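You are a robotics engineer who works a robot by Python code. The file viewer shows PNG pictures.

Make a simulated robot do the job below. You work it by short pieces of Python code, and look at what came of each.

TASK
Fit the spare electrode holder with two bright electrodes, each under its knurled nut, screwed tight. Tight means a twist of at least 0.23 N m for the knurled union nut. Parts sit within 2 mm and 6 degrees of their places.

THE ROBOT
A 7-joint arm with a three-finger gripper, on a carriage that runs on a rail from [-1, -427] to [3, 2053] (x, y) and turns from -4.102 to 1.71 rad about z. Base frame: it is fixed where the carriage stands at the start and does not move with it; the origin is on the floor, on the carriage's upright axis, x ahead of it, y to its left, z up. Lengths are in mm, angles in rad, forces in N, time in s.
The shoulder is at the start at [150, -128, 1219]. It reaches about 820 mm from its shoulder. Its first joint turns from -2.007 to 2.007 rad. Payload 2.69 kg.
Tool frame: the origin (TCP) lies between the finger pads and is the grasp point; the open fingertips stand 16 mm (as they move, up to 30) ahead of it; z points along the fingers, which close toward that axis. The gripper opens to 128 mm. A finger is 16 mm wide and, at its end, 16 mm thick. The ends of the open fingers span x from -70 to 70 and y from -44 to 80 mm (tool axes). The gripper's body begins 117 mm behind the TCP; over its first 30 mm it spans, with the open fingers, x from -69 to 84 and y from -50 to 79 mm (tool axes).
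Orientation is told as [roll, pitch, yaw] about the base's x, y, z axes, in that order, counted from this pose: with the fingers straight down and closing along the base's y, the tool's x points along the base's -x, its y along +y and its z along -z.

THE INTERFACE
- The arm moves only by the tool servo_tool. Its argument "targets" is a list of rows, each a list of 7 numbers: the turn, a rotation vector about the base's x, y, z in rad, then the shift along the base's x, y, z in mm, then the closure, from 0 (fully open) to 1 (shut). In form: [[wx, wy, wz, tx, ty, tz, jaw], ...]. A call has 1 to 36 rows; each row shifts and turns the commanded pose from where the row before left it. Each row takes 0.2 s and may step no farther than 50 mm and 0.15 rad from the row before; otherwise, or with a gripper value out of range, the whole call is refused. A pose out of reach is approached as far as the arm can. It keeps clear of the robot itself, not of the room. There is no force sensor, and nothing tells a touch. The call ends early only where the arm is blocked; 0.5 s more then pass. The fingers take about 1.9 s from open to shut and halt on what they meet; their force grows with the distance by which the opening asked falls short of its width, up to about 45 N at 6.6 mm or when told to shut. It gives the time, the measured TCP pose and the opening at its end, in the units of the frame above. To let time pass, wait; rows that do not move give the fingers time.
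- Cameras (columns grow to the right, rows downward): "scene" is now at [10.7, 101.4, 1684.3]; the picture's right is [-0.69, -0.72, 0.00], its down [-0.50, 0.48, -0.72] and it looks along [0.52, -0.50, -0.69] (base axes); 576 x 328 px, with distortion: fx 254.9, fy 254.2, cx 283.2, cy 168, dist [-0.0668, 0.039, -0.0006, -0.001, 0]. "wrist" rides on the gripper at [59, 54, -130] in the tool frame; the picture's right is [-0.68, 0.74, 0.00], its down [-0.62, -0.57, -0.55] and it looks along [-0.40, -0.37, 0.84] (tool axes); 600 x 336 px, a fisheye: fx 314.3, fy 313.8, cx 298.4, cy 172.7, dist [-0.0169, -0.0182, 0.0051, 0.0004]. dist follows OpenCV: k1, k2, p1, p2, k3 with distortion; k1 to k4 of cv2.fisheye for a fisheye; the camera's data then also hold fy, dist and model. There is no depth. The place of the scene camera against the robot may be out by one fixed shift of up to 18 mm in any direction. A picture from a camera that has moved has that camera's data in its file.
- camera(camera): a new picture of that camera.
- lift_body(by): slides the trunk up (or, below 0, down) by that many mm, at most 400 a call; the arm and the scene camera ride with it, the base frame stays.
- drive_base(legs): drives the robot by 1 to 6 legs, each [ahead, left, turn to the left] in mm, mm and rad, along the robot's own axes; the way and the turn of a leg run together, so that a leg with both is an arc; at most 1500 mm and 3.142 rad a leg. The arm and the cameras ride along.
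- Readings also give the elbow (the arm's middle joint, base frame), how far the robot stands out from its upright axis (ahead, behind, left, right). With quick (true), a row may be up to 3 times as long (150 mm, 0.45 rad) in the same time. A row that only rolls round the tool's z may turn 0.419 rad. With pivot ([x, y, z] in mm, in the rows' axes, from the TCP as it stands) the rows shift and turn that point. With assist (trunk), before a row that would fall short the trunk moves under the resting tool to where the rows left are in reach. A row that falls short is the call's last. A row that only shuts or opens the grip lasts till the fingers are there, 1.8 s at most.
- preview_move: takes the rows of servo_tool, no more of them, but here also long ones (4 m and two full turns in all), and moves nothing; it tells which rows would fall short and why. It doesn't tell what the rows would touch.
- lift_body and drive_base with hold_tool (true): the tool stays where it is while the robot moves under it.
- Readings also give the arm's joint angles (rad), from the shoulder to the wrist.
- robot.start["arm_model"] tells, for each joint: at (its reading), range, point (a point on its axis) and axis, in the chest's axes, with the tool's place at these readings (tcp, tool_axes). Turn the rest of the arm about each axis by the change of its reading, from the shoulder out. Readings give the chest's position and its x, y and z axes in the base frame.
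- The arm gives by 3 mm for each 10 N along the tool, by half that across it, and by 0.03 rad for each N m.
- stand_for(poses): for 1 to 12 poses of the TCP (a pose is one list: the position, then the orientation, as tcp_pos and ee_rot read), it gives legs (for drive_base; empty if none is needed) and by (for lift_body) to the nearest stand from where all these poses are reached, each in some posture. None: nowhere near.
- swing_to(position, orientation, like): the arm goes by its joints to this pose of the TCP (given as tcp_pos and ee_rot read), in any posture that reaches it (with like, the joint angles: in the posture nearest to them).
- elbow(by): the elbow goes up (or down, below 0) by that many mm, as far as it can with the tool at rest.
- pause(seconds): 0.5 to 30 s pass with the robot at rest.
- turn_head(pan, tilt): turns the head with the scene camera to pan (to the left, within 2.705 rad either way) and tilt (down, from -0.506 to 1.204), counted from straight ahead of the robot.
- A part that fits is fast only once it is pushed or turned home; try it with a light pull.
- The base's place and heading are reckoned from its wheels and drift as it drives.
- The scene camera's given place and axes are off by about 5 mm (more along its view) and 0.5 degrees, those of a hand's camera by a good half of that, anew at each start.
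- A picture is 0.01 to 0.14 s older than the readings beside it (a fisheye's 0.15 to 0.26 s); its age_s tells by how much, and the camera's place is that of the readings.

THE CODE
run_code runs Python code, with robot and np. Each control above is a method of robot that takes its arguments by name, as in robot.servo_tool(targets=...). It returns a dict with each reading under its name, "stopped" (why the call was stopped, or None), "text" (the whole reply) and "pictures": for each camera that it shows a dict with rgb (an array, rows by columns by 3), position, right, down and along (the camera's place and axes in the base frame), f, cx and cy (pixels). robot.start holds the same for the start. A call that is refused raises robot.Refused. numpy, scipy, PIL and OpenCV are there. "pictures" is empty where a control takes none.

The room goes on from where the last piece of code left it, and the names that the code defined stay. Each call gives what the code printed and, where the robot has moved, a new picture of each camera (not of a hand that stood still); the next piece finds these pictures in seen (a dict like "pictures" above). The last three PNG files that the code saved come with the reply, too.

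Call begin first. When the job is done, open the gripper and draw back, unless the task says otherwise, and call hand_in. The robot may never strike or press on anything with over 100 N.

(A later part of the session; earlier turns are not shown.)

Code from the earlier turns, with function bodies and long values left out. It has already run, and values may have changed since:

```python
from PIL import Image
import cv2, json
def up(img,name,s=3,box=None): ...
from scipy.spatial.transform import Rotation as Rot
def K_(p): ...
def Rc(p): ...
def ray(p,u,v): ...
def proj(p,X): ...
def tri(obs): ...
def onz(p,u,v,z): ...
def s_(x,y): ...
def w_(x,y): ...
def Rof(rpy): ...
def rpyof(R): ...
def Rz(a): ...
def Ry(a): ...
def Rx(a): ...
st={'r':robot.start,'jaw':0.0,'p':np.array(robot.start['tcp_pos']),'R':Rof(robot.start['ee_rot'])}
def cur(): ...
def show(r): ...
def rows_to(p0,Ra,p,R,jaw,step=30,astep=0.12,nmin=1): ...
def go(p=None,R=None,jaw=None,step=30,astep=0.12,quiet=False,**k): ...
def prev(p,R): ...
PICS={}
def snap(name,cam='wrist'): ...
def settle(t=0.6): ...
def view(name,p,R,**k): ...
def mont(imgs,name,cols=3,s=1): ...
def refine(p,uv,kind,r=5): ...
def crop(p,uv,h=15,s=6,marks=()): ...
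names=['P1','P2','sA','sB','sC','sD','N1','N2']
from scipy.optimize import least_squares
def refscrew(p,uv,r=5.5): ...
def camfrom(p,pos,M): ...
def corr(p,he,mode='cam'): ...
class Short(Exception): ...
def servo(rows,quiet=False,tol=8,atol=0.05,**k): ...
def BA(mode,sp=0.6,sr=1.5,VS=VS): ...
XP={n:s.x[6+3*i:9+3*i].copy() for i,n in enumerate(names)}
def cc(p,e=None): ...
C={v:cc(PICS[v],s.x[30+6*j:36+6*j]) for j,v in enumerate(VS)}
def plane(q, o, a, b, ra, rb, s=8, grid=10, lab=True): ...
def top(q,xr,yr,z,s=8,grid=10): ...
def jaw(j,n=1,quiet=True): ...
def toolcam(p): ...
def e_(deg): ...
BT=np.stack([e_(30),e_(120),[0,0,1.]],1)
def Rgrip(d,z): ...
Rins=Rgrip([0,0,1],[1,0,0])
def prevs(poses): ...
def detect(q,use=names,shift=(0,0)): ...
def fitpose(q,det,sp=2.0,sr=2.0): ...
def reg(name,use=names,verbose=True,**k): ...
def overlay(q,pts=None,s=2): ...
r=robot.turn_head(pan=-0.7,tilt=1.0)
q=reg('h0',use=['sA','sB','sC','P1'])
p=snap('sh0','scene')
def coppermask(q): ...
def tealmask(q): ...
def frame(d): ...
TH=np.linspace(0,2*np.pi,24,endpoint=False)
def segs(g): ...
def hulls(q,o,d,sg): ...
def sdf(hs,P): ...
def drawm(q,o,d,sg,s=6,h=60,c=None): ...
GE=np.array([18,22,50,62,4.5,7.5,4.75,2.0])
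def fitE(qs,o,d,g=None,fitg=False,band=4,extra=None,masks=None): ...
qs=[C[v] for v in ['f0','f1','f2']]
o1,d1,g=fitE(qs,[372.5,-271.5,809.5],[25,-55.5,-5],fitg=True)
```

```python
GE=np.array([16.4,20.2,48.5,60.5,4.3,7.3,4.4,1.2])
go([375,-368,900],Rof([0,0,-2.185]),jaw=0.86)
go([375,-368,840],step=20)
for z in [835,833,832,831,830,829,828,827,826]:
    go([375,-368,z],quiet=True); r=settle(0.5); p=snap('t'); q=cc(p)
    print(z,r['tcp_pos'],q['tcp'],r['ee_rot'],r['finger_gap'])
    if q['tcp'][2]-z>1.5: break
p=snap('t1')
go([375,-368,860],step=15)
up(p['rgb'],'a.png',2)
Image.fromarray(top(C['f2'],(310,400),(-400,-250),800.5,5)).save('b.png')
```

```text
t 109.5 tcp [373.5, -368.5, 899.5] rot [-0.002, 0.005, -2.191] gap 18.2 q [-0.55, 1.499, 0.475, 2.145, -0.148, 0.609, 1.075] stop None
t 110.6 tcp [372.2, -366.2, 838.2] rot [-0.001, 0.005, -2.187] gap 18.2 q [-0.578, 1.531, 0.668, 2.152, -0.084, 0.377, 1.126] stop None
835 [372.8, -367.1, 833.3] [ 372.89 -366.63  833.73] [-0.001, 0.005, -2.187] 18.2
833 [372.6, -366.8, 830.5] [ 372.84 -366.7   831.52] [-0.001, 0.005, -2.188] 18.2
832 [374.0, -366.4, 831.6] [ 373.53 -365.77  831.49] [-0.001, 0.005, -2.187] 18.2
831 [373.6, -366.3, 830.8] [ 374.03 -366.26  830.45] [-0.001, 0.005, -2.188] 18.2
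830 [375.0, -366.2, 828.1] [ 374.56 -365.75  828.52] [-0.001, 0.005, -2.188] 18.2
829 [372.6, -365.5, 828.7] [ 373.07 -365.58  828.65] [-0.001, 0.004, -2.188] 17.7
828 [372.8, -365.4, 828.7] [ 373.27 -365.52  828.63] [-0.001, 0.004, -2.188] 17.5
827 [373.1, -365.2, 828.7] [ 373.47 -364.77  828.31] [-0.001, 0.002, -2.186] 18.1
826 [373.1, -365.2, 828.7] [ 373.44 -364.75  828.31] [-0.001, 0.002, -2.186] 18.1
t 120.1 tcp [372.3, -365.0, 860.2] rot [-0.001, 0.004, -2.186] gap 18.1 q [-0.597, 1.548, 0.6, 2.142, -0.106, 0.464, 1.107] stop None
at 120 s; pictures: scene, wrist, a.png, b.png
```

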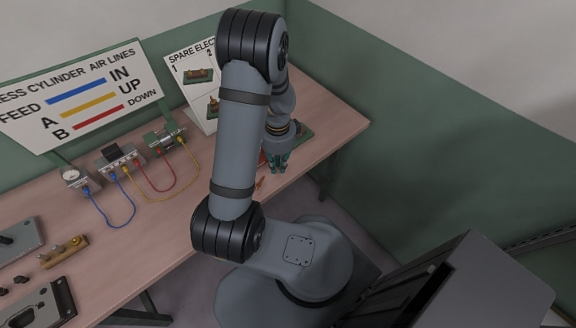

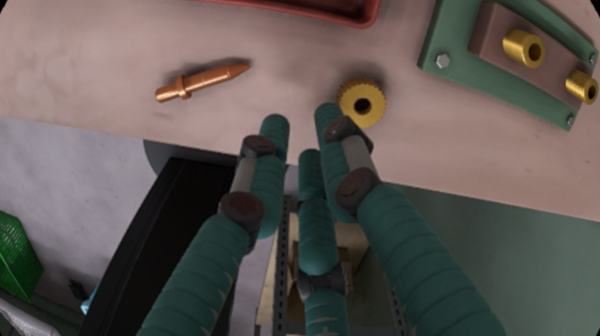

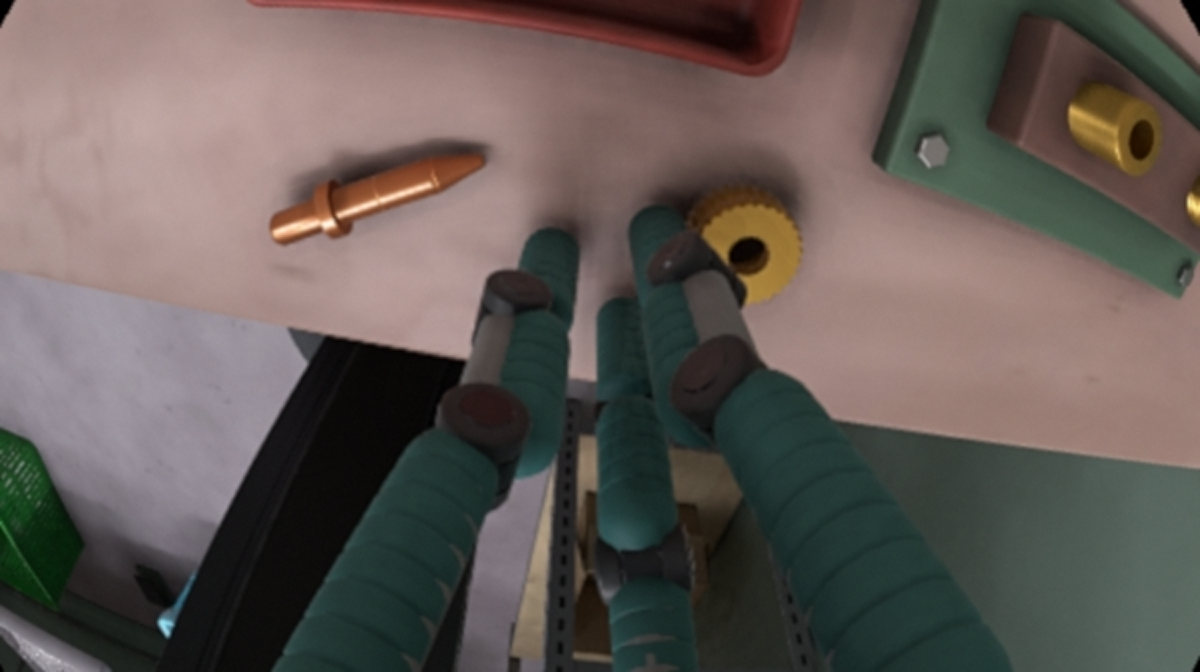

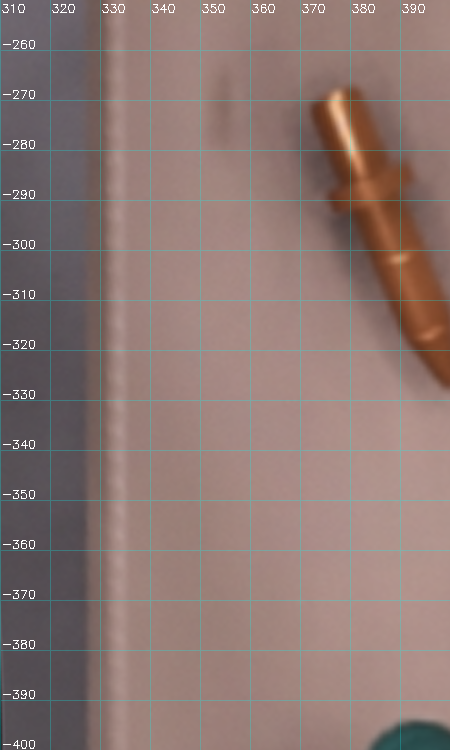

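```python
def grasp_pose(o,d,s=41.5,tilt=4,aoff=5.2):
    dh=np.array([d[0],d[1],0]);dh/=np.linalg.norm(dh); t=np.radians(tilt); Z=np.array([0,0,1.])
    z=-Z*np.cos(t)-dh*np.sin(t); dt=dh*np.cos(t)-Z*np.sin(t); R=Rgrip(dt,z); a=np.cross(dt,z)
    c=o+d*s; c=c+a*aoff
    # tool axis passes through c; tip plane centre just above the bench
    tipz=800.3+14.4*np.sin(t); tip=c+z*(tipz-c[2])/z[2]
    return tip-z*28.2,R
def look(name,t=0.5):
    settle(t); snap(name); C[name]=cc(PICS[name]); return C[name]
def ingrip(q,o,d):
    G=q['R']@BT; return G.T@(o-q['tcp']),G.T@d
pg,Rg=grasp_pose(o1,d1); print(pg,rpyof(Rg))
off=np.array([-1.7,2.3,-0.6])
go(pg-off+[0,0,45],Rg,jaw=0.72)
go(pg-off+[0,0,22],Rg,step=12)
q=look('g0'); print('pose err',q['tcp']-(pg+[0,0,22]),Rot.from_matrix(q['R']@Rg.T).as_rotvec()*1000)
o,d,_=fitE([q],o1,d1,extra=lambda o,d:np.array([(o[2]-o1[2])*5,(d[2]-d1[2])*300])); print(o,d,o-o1)
oo,dd=ingrip(q,o,d); print(oo+dd*41.5,dd)
Image.fromarray(drawm(q,o,d,segs(GE),6,70)).save('a.png')
```

```text
[ 395.82 -309.06  829.44] [-0.06  0.03 -2.18]
t 121.1 tcp [396.4, -309.8, 872.9] rot [-0.062, 0.036, -2.178] gap 35.8 q [-0.649, 1.442, 0.559, 2.142, -0.103, 0.588, 1.19] stop None
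t 121.9 tcp [396.5, -309.8, 851.1] rot [-0.064, 0.037, -2.177] gap 35.8 q [-0.658, 1.452, 0.632, 2.14, -0.068, 0.508, 1.197] stop None
pose err [ 0.61 -0.81 -0.32] [ 2.07 -1.11  1.91]
[ 373.33 -273.4   810.63] [ 0.42 -0.9  -0.11] [ 0.43 -0.96 -0.04]
[-5.46  1.62 44.9 ] [-0.    1.    0.04]
at 122 s; pictures: scene, wrist, a.png
```

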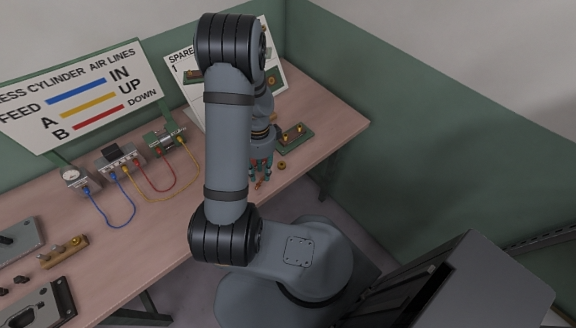

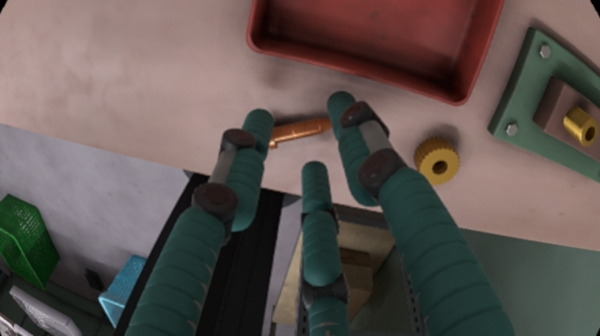

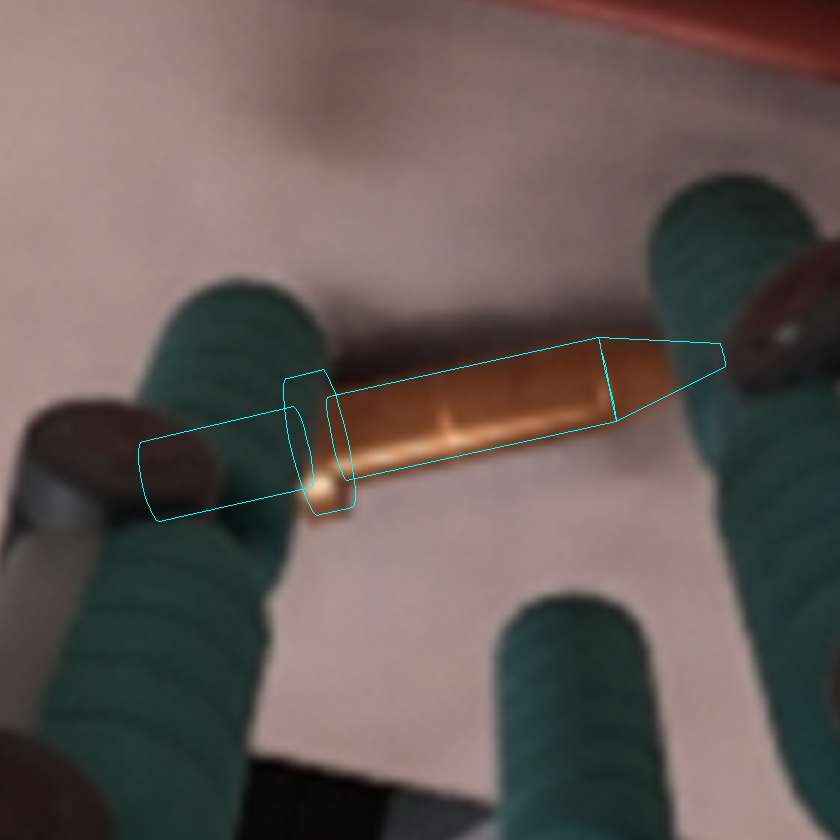

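```python
go(pg-off+[0,0,1.0],Rg,step=6)
q=look('g1'); print('pose err',q['tcp']-pg)
ims=[crop(q,(305,150),90,4)]
for j,dz in [(0.80,0.3),(0.85,0),(0.89,0)]:
    go(pg-off+[0,0,dz],Rg,jaw=j,quiet=True); jaw(j); q=look('g2'); print(j,st['r']['finger_gap'],q['tcp']-pg); ims.append(crop(q,(305,150),90,4))
mont(ims,'a.png',2)
```

```text
t 123.5 tcp [396.4, -308.8, 832.2] rot [-0.061, 0.037, -2.178] gap 35.8 q [-0.667, 1.461, 0.696, 2.135, -0.04, 0.438, 1.204] stop None
pose err [0.27 0.13 2.75]
0.8 26.1 [ 0.24 -0.63  1.42]
0.85 18.3 [ 0.65 -0.5   1.35]
0.89 16.4 [ 0.65 -0.57  1.39]
at 128 s; pictures: scene, wrist, a.png
```

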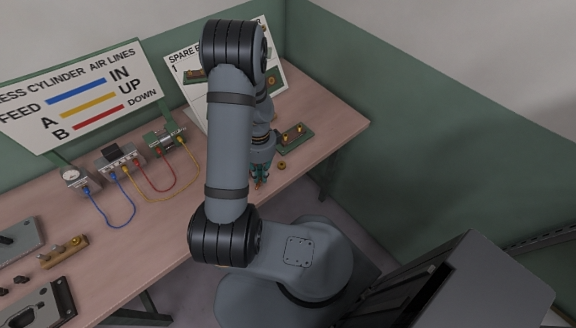

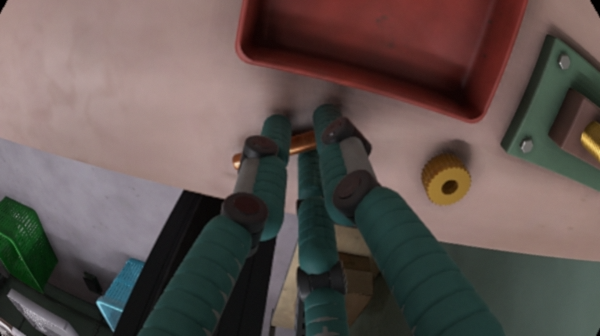

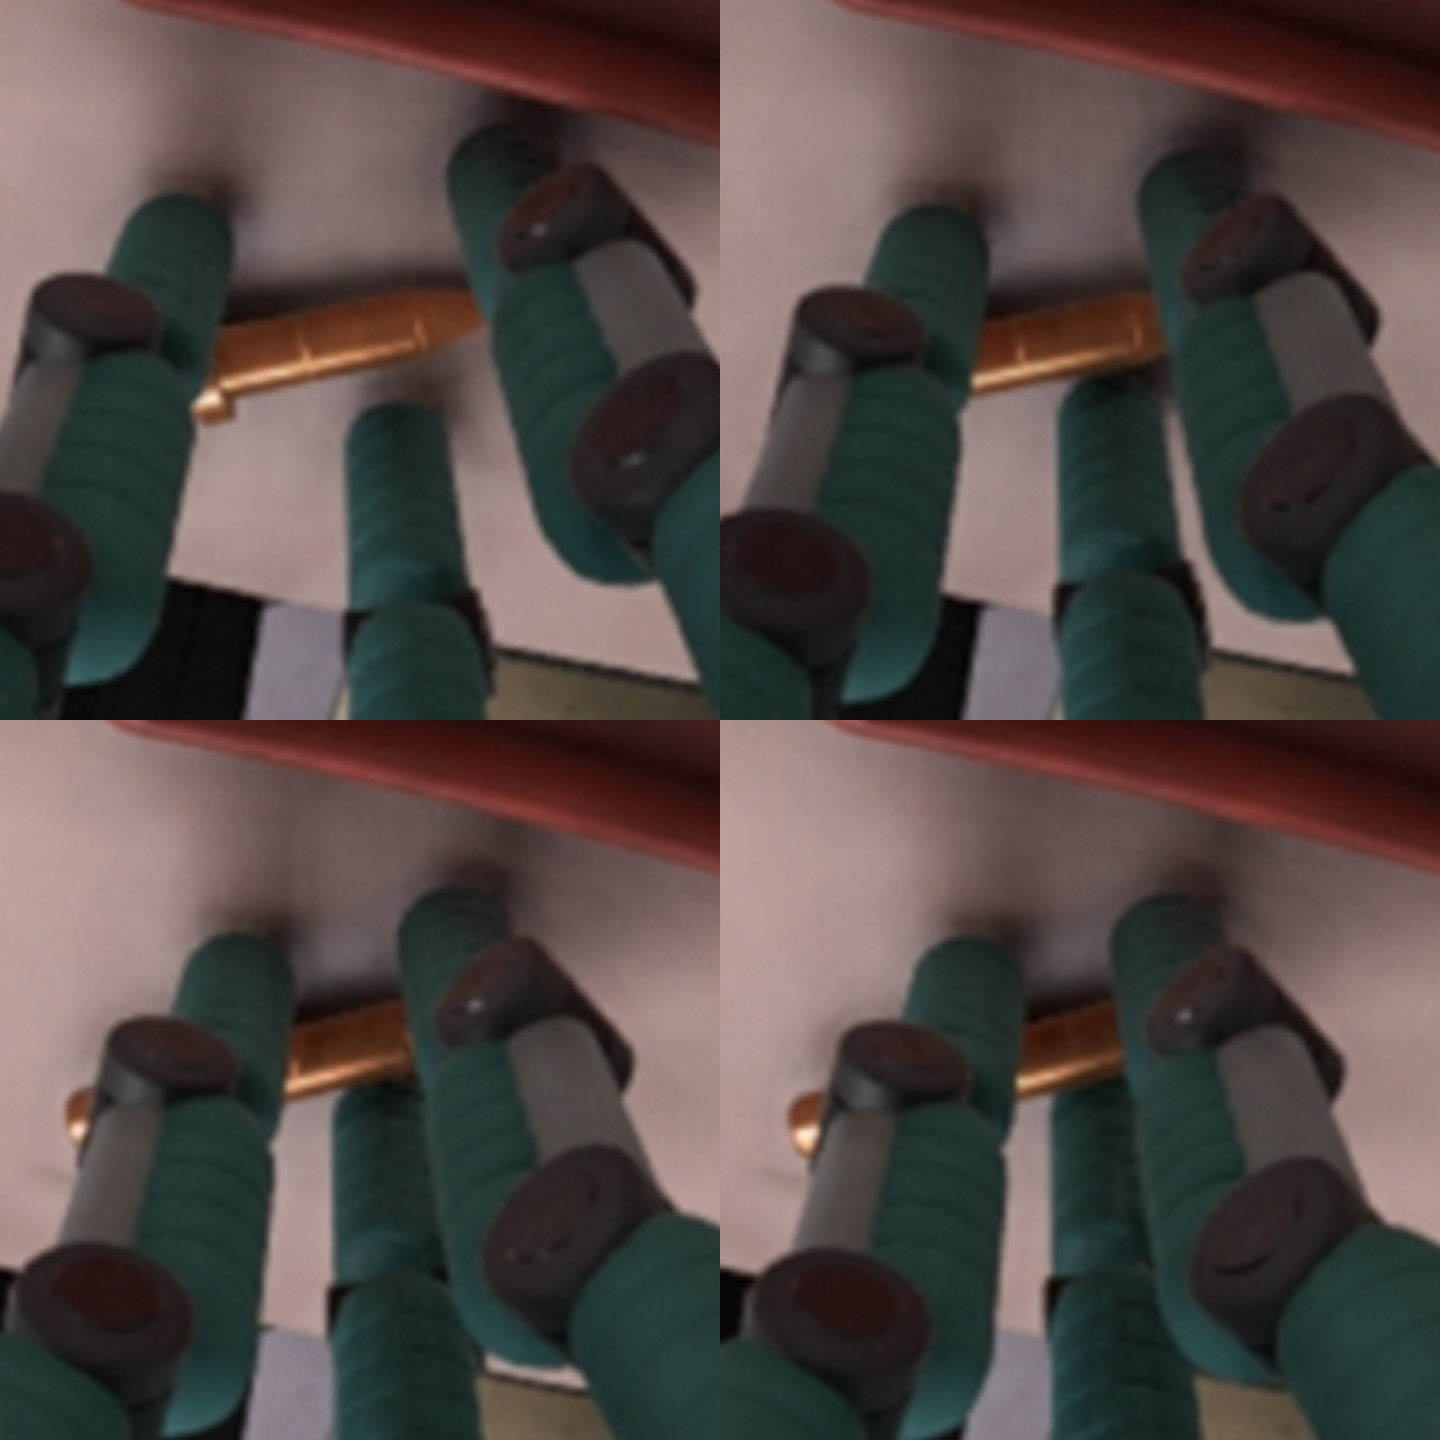

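```python
qa=C['g2']
go(st['p']+[0,0,12],step=4)
qb=look('g3')
print(st['r']['finger_gap'])
mont([crop(qa,(290,150),70,6),crop(qb,(290,150),70,6)],'a.png',2)
```

```text
t 129.2 tcp [394.8, -308.9, 842.0] rot [-0.057, 0.039, -2.177] gap 16.4 q [-0.663, 1.457, 0.66, 2.143, -0.051, 0.466, 1.201] stop None
16.4
at 130 s; pictures: scene, wrist, a.png
```

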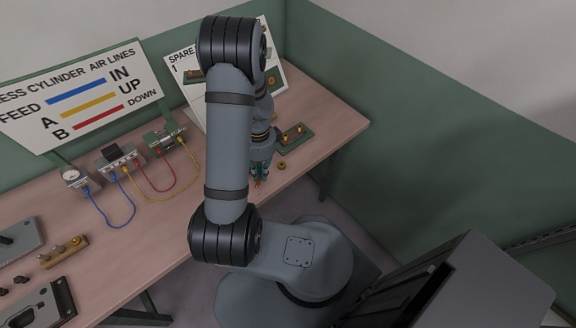

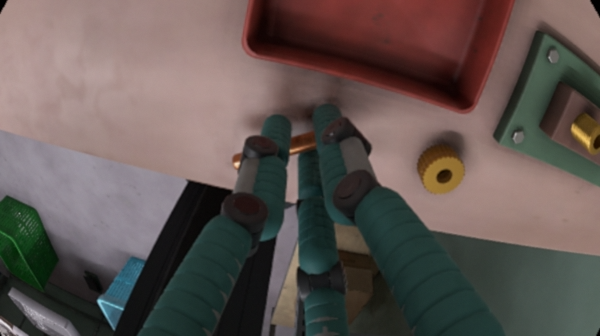

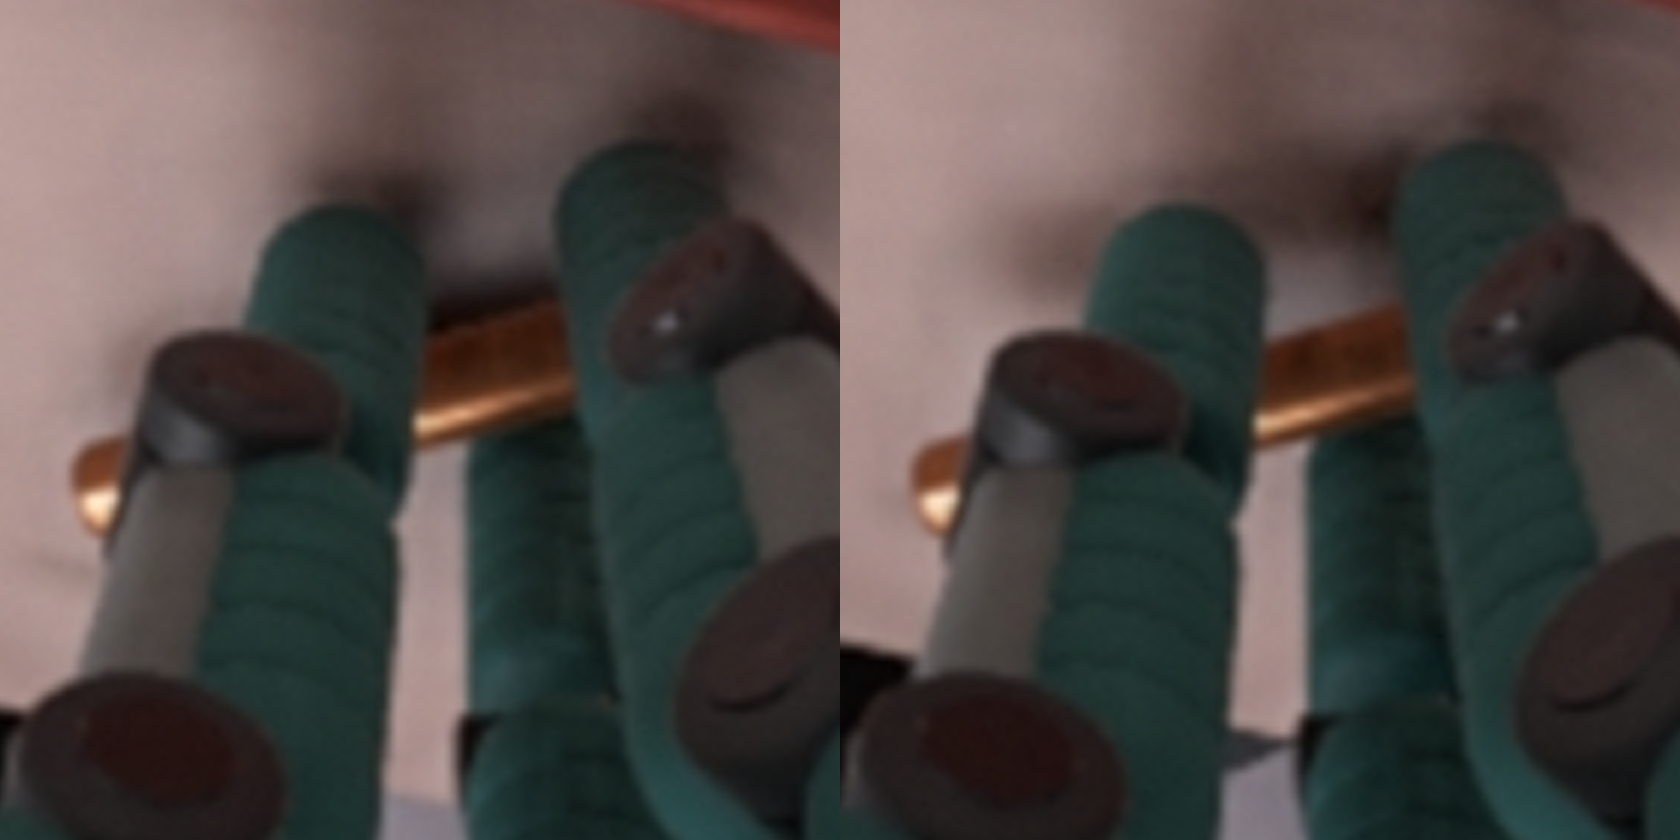

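```python
def fingermask(q):
    im=q['rgb'].astype(float); cm=coppermask(q)
    m=(tealmask(q)|((im[...,0]<105)&(cm<0.25)))
    mm=np.zeros(m.shape,np.uint8); cv2.fillPoly(mm,[np.array([[243,140],[275,130],[282,160],[260,215],[228,215],[238,170]],np.int32)],1)
    return (cv2.dilate(m.astype(np.uint8),np.ones((3,3)))|mm)>0
qq=dict(qa); qq['rgb']=qb['rgb']
o,d,_=fitE([qq],o1,d1,extra=lambda o,d:np.array([(o[2]-o1[2])*5,(d[2]-d1[2])*300]),masks=[fingermask(qq)]); print(o,d)
oo,dd=ingrip(qq,o,d); print(oo,dd*100,oo+dd*41.5)
im=drawm(qq,o,d,segs(GE),8,55); 
q2=dict(qq); q2['rgb']=(qq['rgb']*(~fingermask(qq))[...,None]).astype(np.uint8)
mont([im,drawm(q2,o,d,segs(GE),8,55)],'a.png',2)
```

```text
[ 370.65 -273.34  810.67] [ 0.51 -0.85 -0.11]
[ -7.91 -42.35  23.11] [ 9.7  99.46  3.8 ] [-3.89 -1.07 24.69]
at 130 s; pictures: a.png
```

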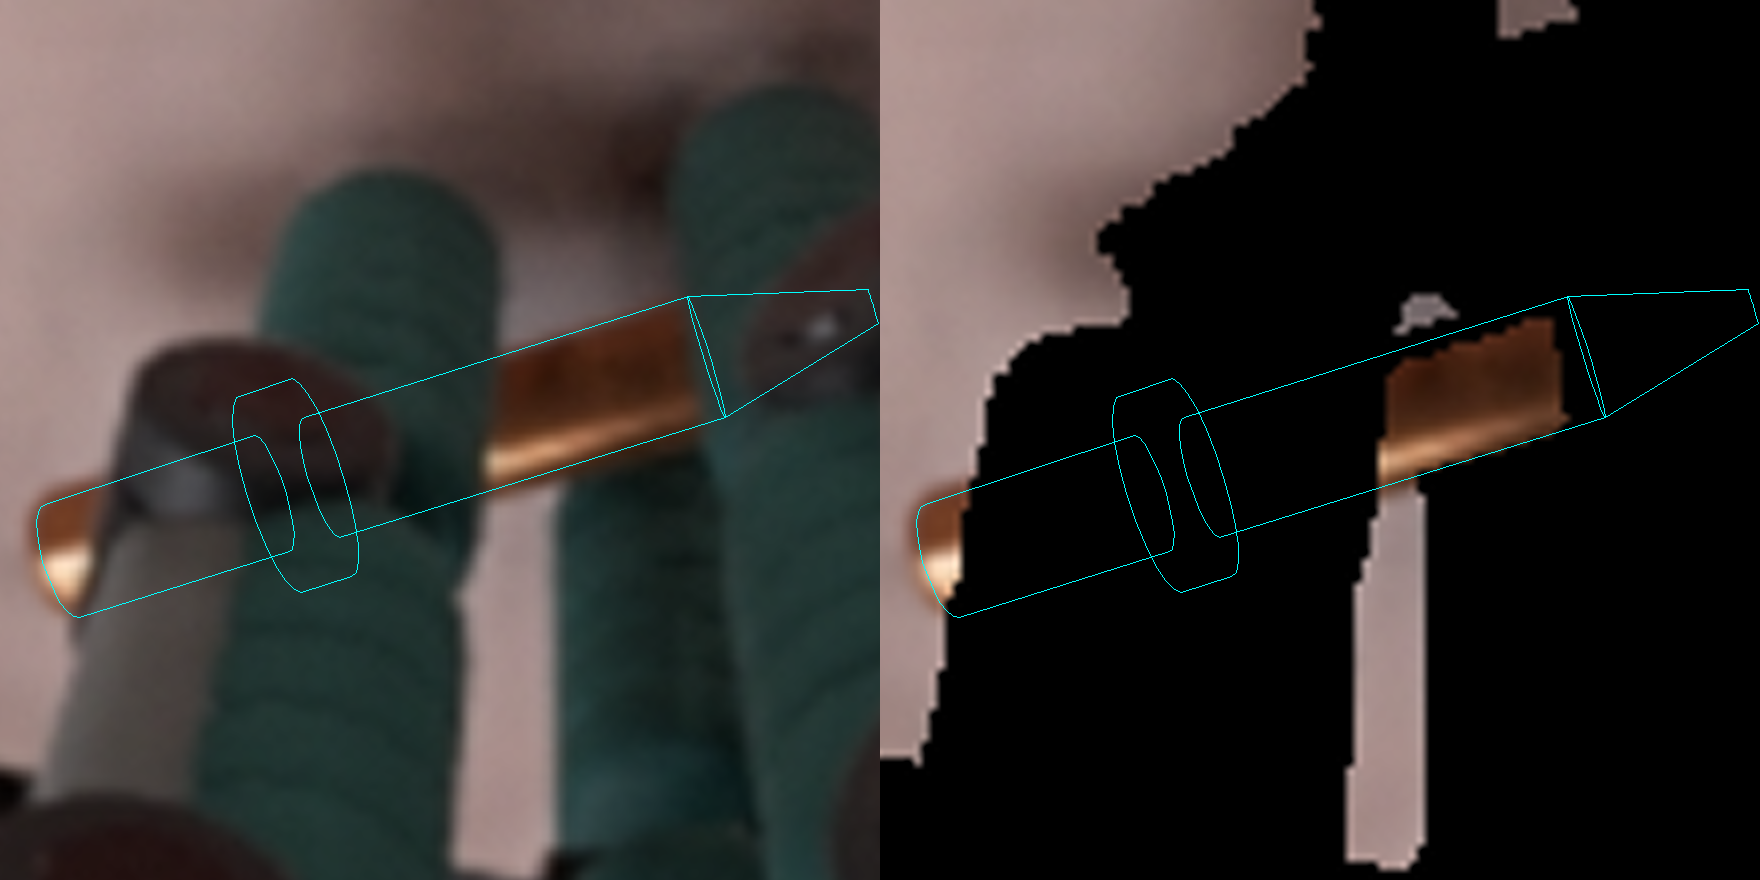

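```python
OT,DT=BT@oo,BT@dd
def Rup(DT,h=[1,0,0]):
    zt=np.array([0,0,1.])-DT*DT[2]; zt/=np.linalg.norm(zt); A=np.stack([np.cross(DT,zt),DT,zt],1)
    Z=np.array([0,0,1.]);h=np.array(h,float); B=np.stack([np.cross(Z,h),Z,h],1); return B@A.T
Ri=Rup(DT); print(rpyof(Ri))
def ipose(P,h): return P+[0,0,h]-Ri@OT
go(st['p']+[0,0,100],step=25)
go([430,-500,980],Rof([0,0,-1.047]),astep=0.1,step=25)
q=look('g4'); ims=[crop(q,(290,150),70,6)]
prevs([([437,-530,980],Ri),(ipose(XP['P2'],-16),Ri)])
go([437,-530,980],Ri,astep=0.08)
go(ipose(XP['P2'],25)-off,Ri,step=15)
q=look('i0'); ims.append(crop(q,(290,150),70,6)); mont(ims,'a.png',2)
print(st['r']['finger_gap'],q['tcp']-ipose(XP['P2'],25),Rot.from_matrix(q['R']@Ri.T).as_rotvec()*1000)
Image.fromarray(overlay(q,s=3)).save('b.png')
```

```text
[ 1.61 -0.43 -1.59]
t 131.0 tcp [395.8, -310.4, 940.2] rot [-0.064, 0.039, -2.178] gap 16.4 q [-0.585, 1.375, 0.353, 2.122, -0.185, 0.855, 1.131] stop None
t 133.8 tcp [430.4, -497.2, 979.3] rot [-0.003, -0.002, -1.046] gap 16.4 q [-0.077, 1.042, 0.478, 1.696, -0.311, 1.127, -0.223] stop None
6 every row is in reach
t 138.9 tcp [436.1, -526.0, 979.2] rot [1.615, -0.427, -1.587] gap 16.4 q [-0.133, 1.871, 1.244, 1.74, 0.742, 2.007, -2.51] stop None
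t 140.3 tcp [436.4, -538.3, 917.5] rot [1.618, -0.429, -1.589] gap 16.4 q [-0.049, 1.791, 1.456, 1.567, 0.742, 2.002, -2.543] stop None
16.4 [-0.12 -0.34  0.84] [-2.68 -1.66 -1.5 ]
at 141 s; pictures: scene, wrist, a.png, b.png
```

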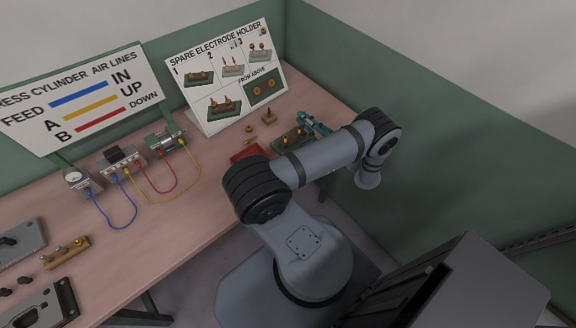

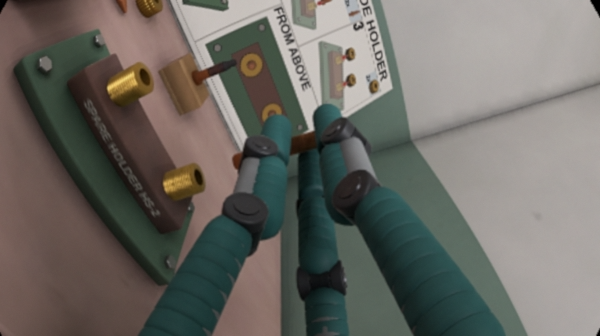

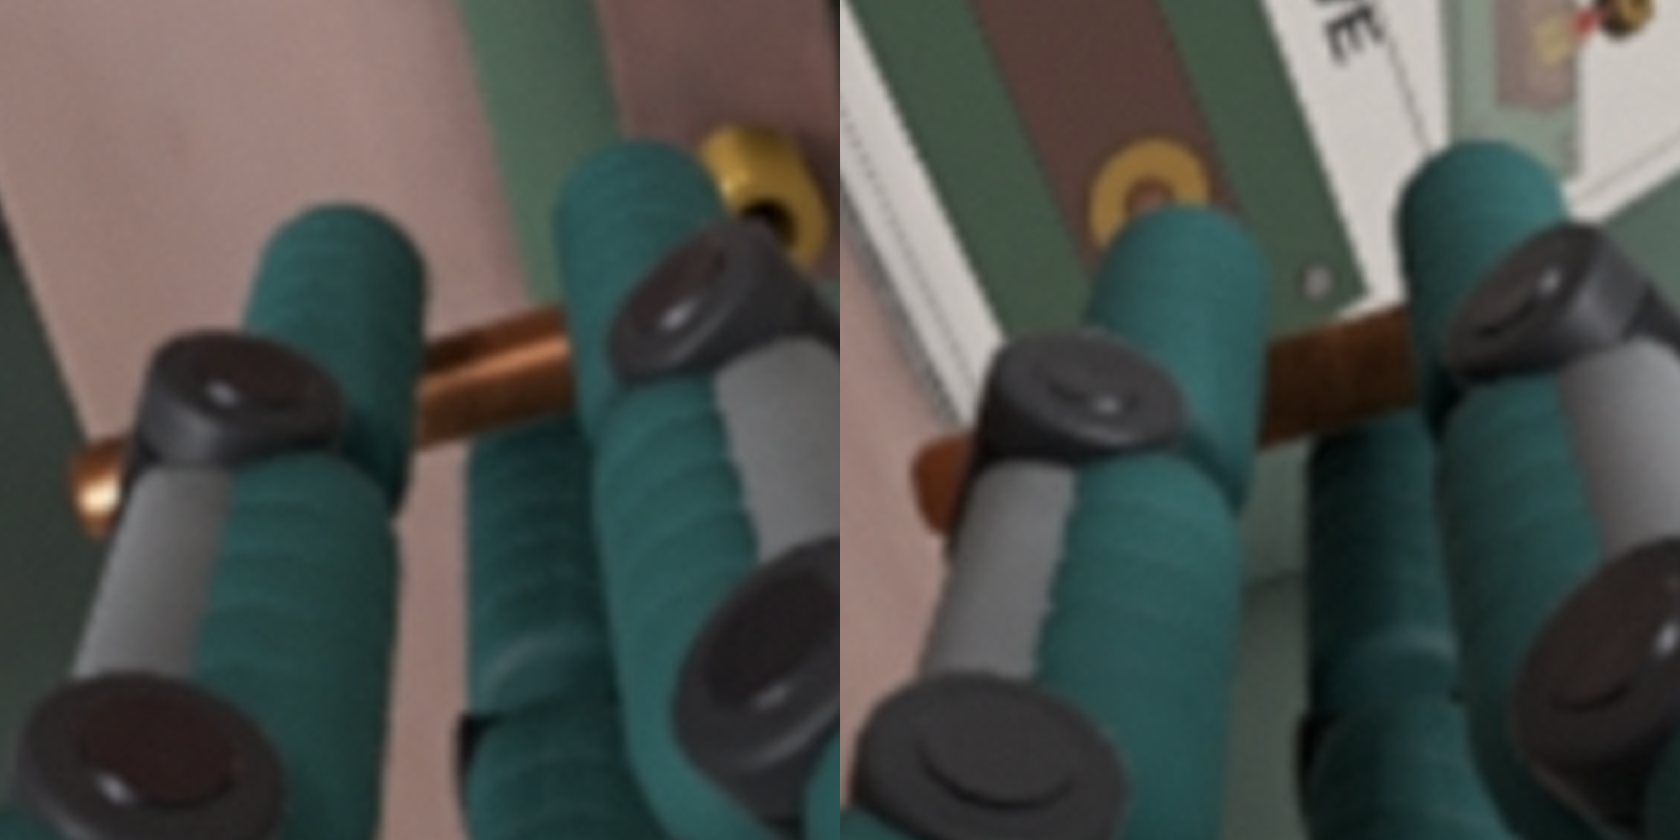

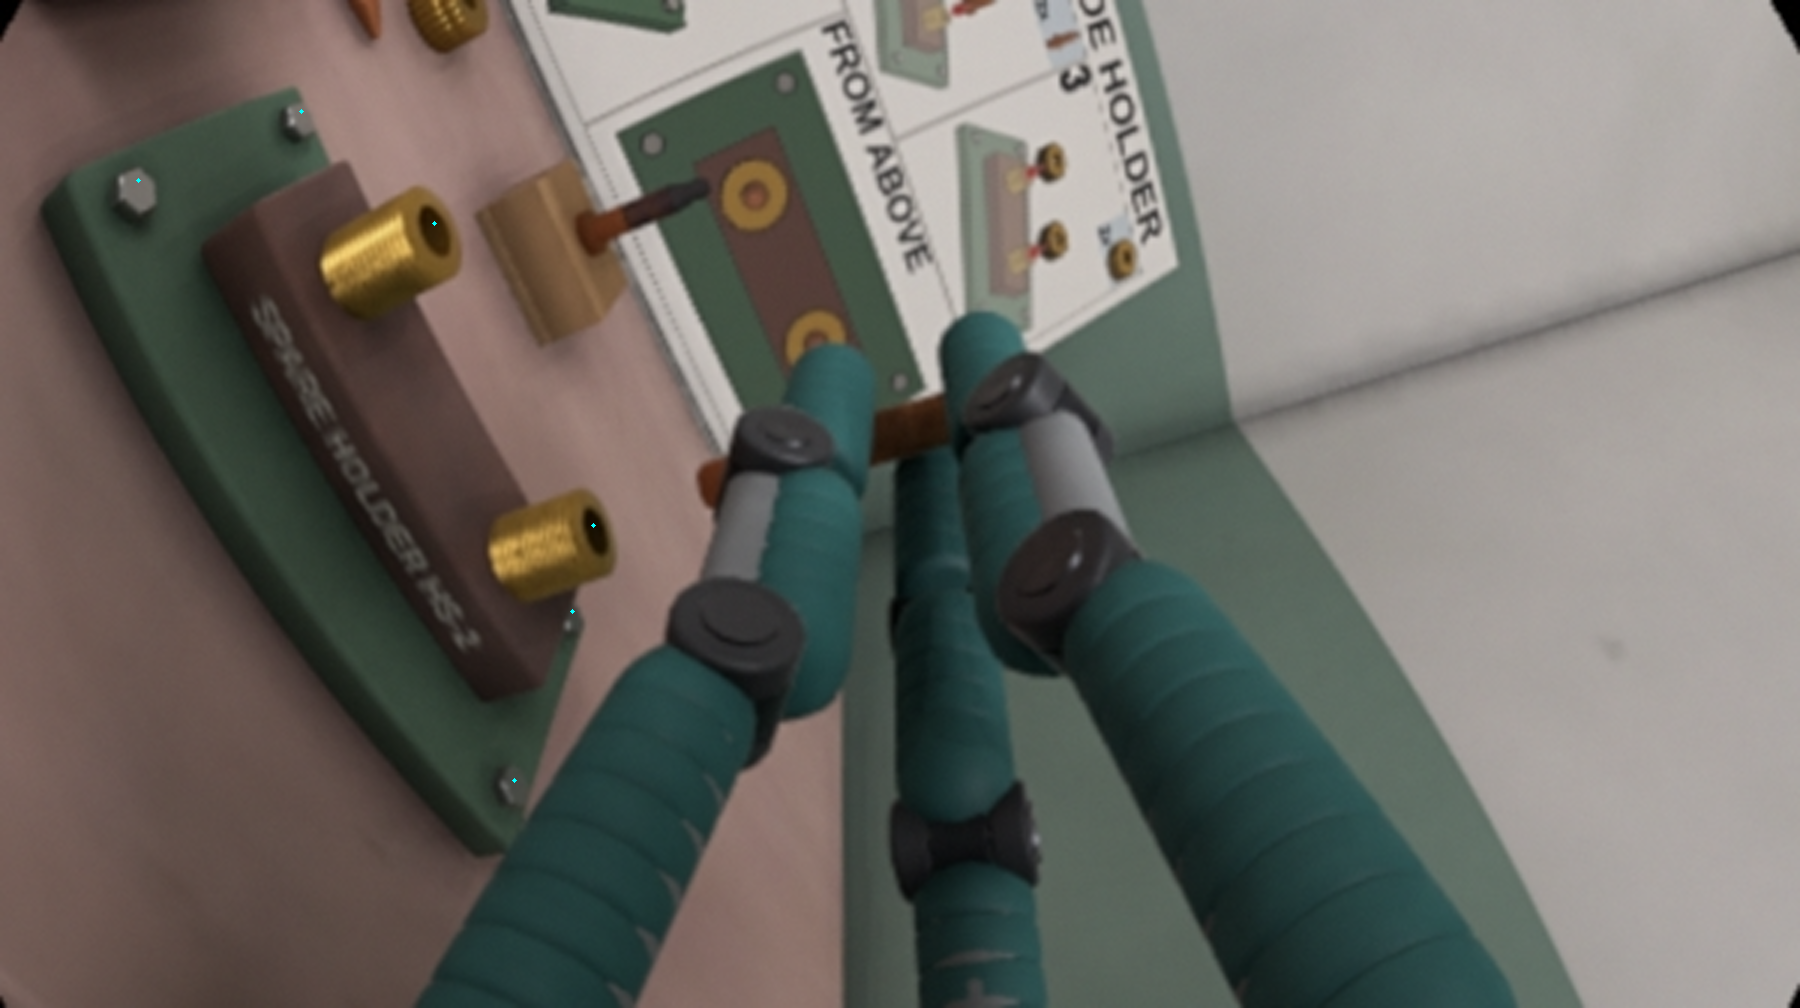

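```python
def reg(name,use=names,verbose=True,e0=np.zeros(3),**k):
    q=cc(PICS[name]); q2=camfrom(q,q['position']+e0,Rc(q))
    for it in range(3):
        det=detect(q2,use); q2,e,rs=fitpose(q,det,**k)
    if verbose: print(name,'offset true-read',e,{k:float(v) for k,v in rs.items()})
    q2['det']=det; q2['e']=e; C[name]=q2; return q2
U=['sA','sB','sC','P1','P2']
q=reg('i0',U,e0=np.array([1,-1.5,0]))
def shank(q): return q['tcp']+q['R']@OT
print(shank(q)-XP['P2'],q['R']@DT)
mont([crop(q,uv,12,10,[uv,proj(q,XP[n])[0]]) for n,uv in q['det'].items()],'a.png',5)
```

```text
i0 offset true-read [ 0.98  1.32  0.34 -0.41 -0.02  0.41] {'sA': 0.3, 'sB': 0.1, 'sC': 2.7, 'P1': 0.3, 'P2': 0.5}
[ 0.92  0.82 26.24] [-0.  0.  1.]
at 141 s; pictures: a.png
```

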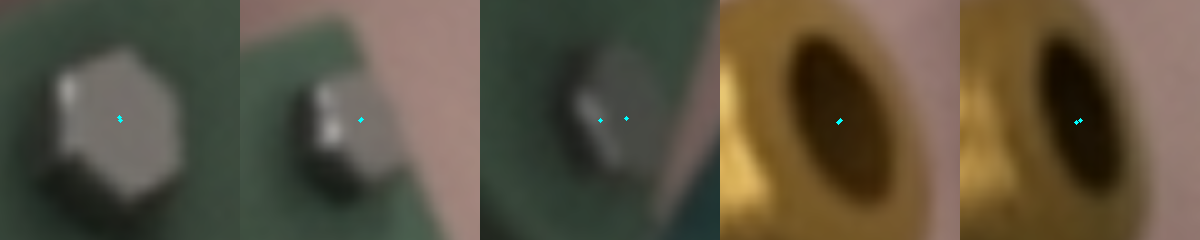

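```python
U=['sA','sB','P1','P2']
def adjust(P,h,name,use,step=8):
    global q
    go(st['p']+(P+[0,0,h]-shank(q)),step=step,quiet=True); e0=q['e'][:3]; look(name); q=reg(name,use,e0=e0); print('shank rel',shank(q)-P,'dir',(q['R']@DT)*100,'gap',st['r']['finger_gap'])
adjust(XP['P2'],8,'i1',U)
adjust(XP['P2'],4,'i2',U)
def showins(q,P,h=45,s=8):
    o=shank(q); d=q['R']@DT; c=proj(q,P)[0]; im=drawm(q,o,d,segs(GE),s,h,c)
    ring=P+5*np.stack([np.cos(TH),np.sin(TH),0*TH],1); cv2.polylines(im,[np.round((proj(q,ring)-c+h)*s).astype(np.int32)],True,(0,255,0),1)
    return np.hstack([crop(q,c,h,s),im])
Image.fromarray(showins(q,XP['P2'])).save('a.png')
```

```text
i1 offset true-read [ 1.42  0.49 -0.04 -0.48 -0.36  0.25] {'sA': 0.1, 'sB': 0.2, 'P1': 0.6, 'P2': 0.4}
shank rel [0.48 0.08 7.52] dir [ -0.21   0.24 100.  ] gap 16.4
i2 offset true-read [ 1.82  0.87  0.11  3.79 -0.58 -1.71] {'sA': 0.2, 'sB': 0.5, 'P1': 0.3, 'P2': 1.1}
shank rel [ 0.46 -0.74  3.52] dir [ -0.19  -0.15 100.  ] gap 16.4
at 143 s; pictures: scene, wrist, a.png
```

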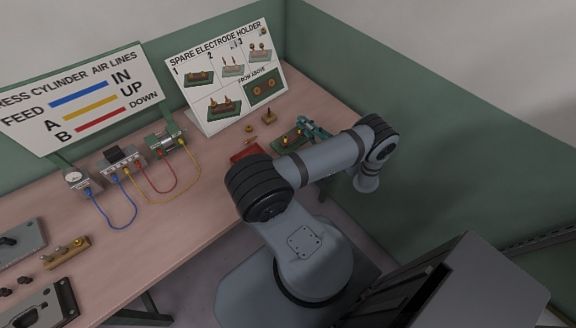

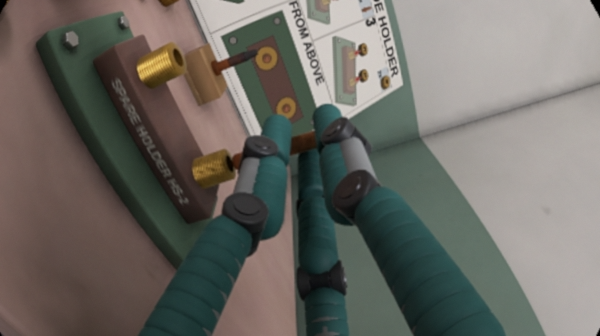

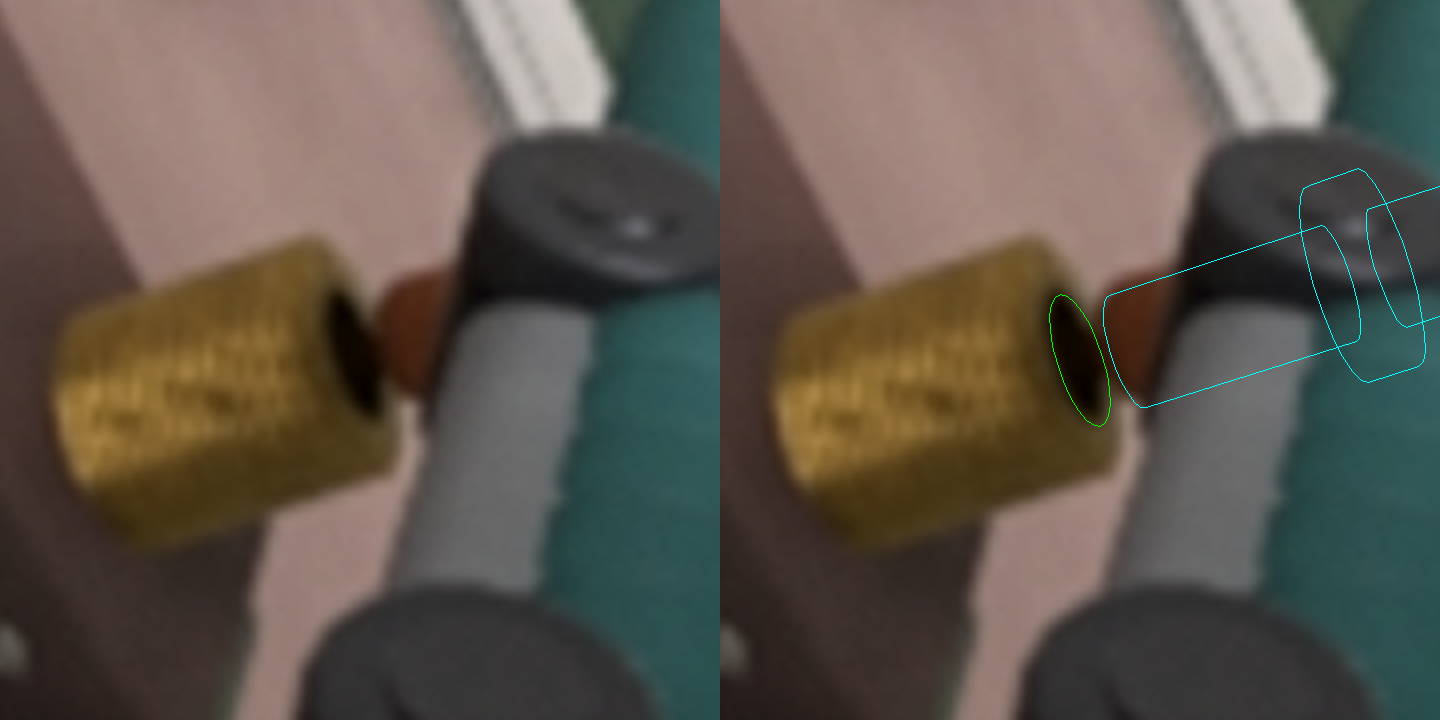

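```python
U=['sA','sB','P1']
ims=[]
def down(dz,name,P,use,dxy=(0,0)):
    global q
    go(st['p']+[dxy[0],dxy[1],-dz],step=2,quiet=True); e0=q['e'][:3]; look(name); q=reg(name,use,e0=e0,verbose=False,sr=1.0); print('shank rel',shank(q)-P,'read-cmd',cc(PICS[name])['tcp']-st['p'],'gap',st['r']['finger_gap'],Rot.from_matrix(q['R']@st['R'].T).as_rotvec()*1000)
    ims.append(crop(q,(265,155),60,6))
down(2.5,'i3',XP['P2'],U)
down(2.5,'i4',XP['P2'],U)
down(2,'i5',XP['P2'],U)
mont(ims,'a.png',3)
```

```text
shank rel [-0.33  0.02  1.35] read-cmd [-2.47  2.33 -0.46] gap 16.4 [-0.65 -2.38 -1.94]
shank rel [ 0.74 -0.2  -0.71] read-cmd [-0.88  2.11  0.55] gap 16.4 [-0.47 -3.97 -1.65]
shank rel [-0.06  0.19 -2.75] read-cmd [-1.77  3.38 -0.21] gap 16.4 [-3.02 -2.42 -3.05]
at 147 s; pictures: scene, wrist
```

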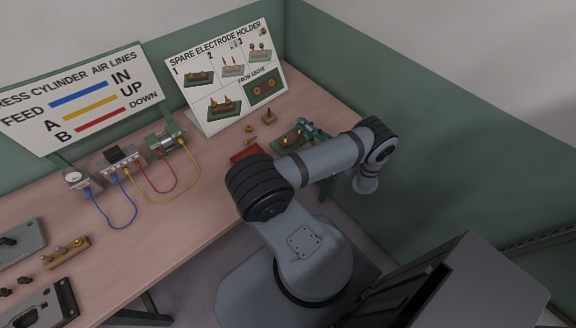

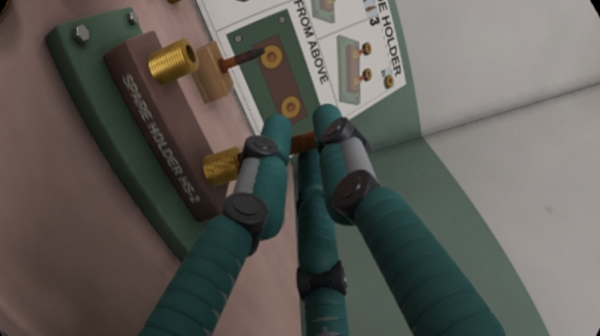

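```python
down(3,'i6',XP['P2'],U)
down(4,'i7',XP['P2'],U)
down(4,'i8',XP['P2'],U)
mont(ims,'a.png',3)
```

```text
shank rel [-0.68  0.45 -5.39] read-cmd [-1.88  2.92  0.34] gap 16.4 [-2.89 -1.62 -3.61]
shank rel [-0.58  0.44 -9.58] read-cmd [-2.18  2.71  0.37] gap 16.4 [-2.99 -1.67 -3.52]
shank rel [  0.02   0.33 -13.64] read-cmd [-1.29  3.06  0.18] gap 16.4 [-2.93 -1.18 -3.63]
at 151 s; pictures: scene, wrist
```

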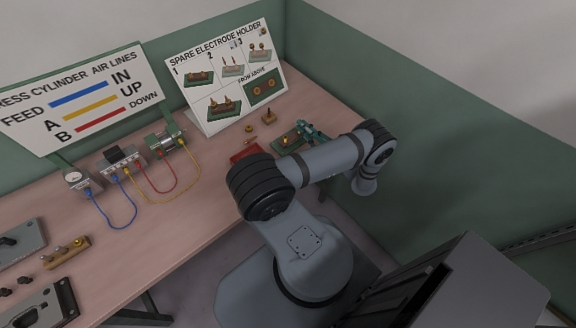

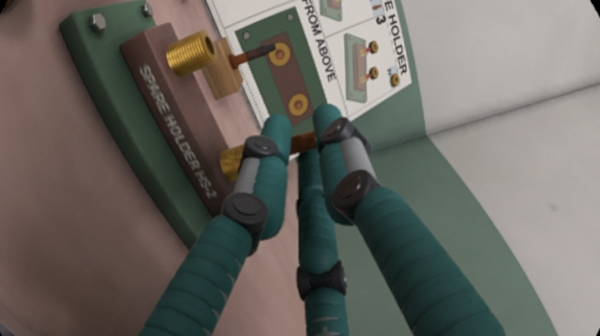

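```python
jaw(0.77); q=look('i9'); ims=[crop(q,(275,150),70,6)]; print(st['r']['finger_gap'])
go(st['p']-st['R'][:,2]*25,step=8)
q=look('i10'); ims.append(crop(q,(275,130),70,6))
mont(ims,'a.png',2)
```

```text
29.6
t 153.5 tcp [409.7, -535.7, 877.6] rot [1.615, -0.429, -1.592] gap 29.9 q [0.035, 1.792, 1.583, 1.47, 0.66, 2.0, -2.576] stop None
at 154 s; pictures: scene, wrist, a.png
```

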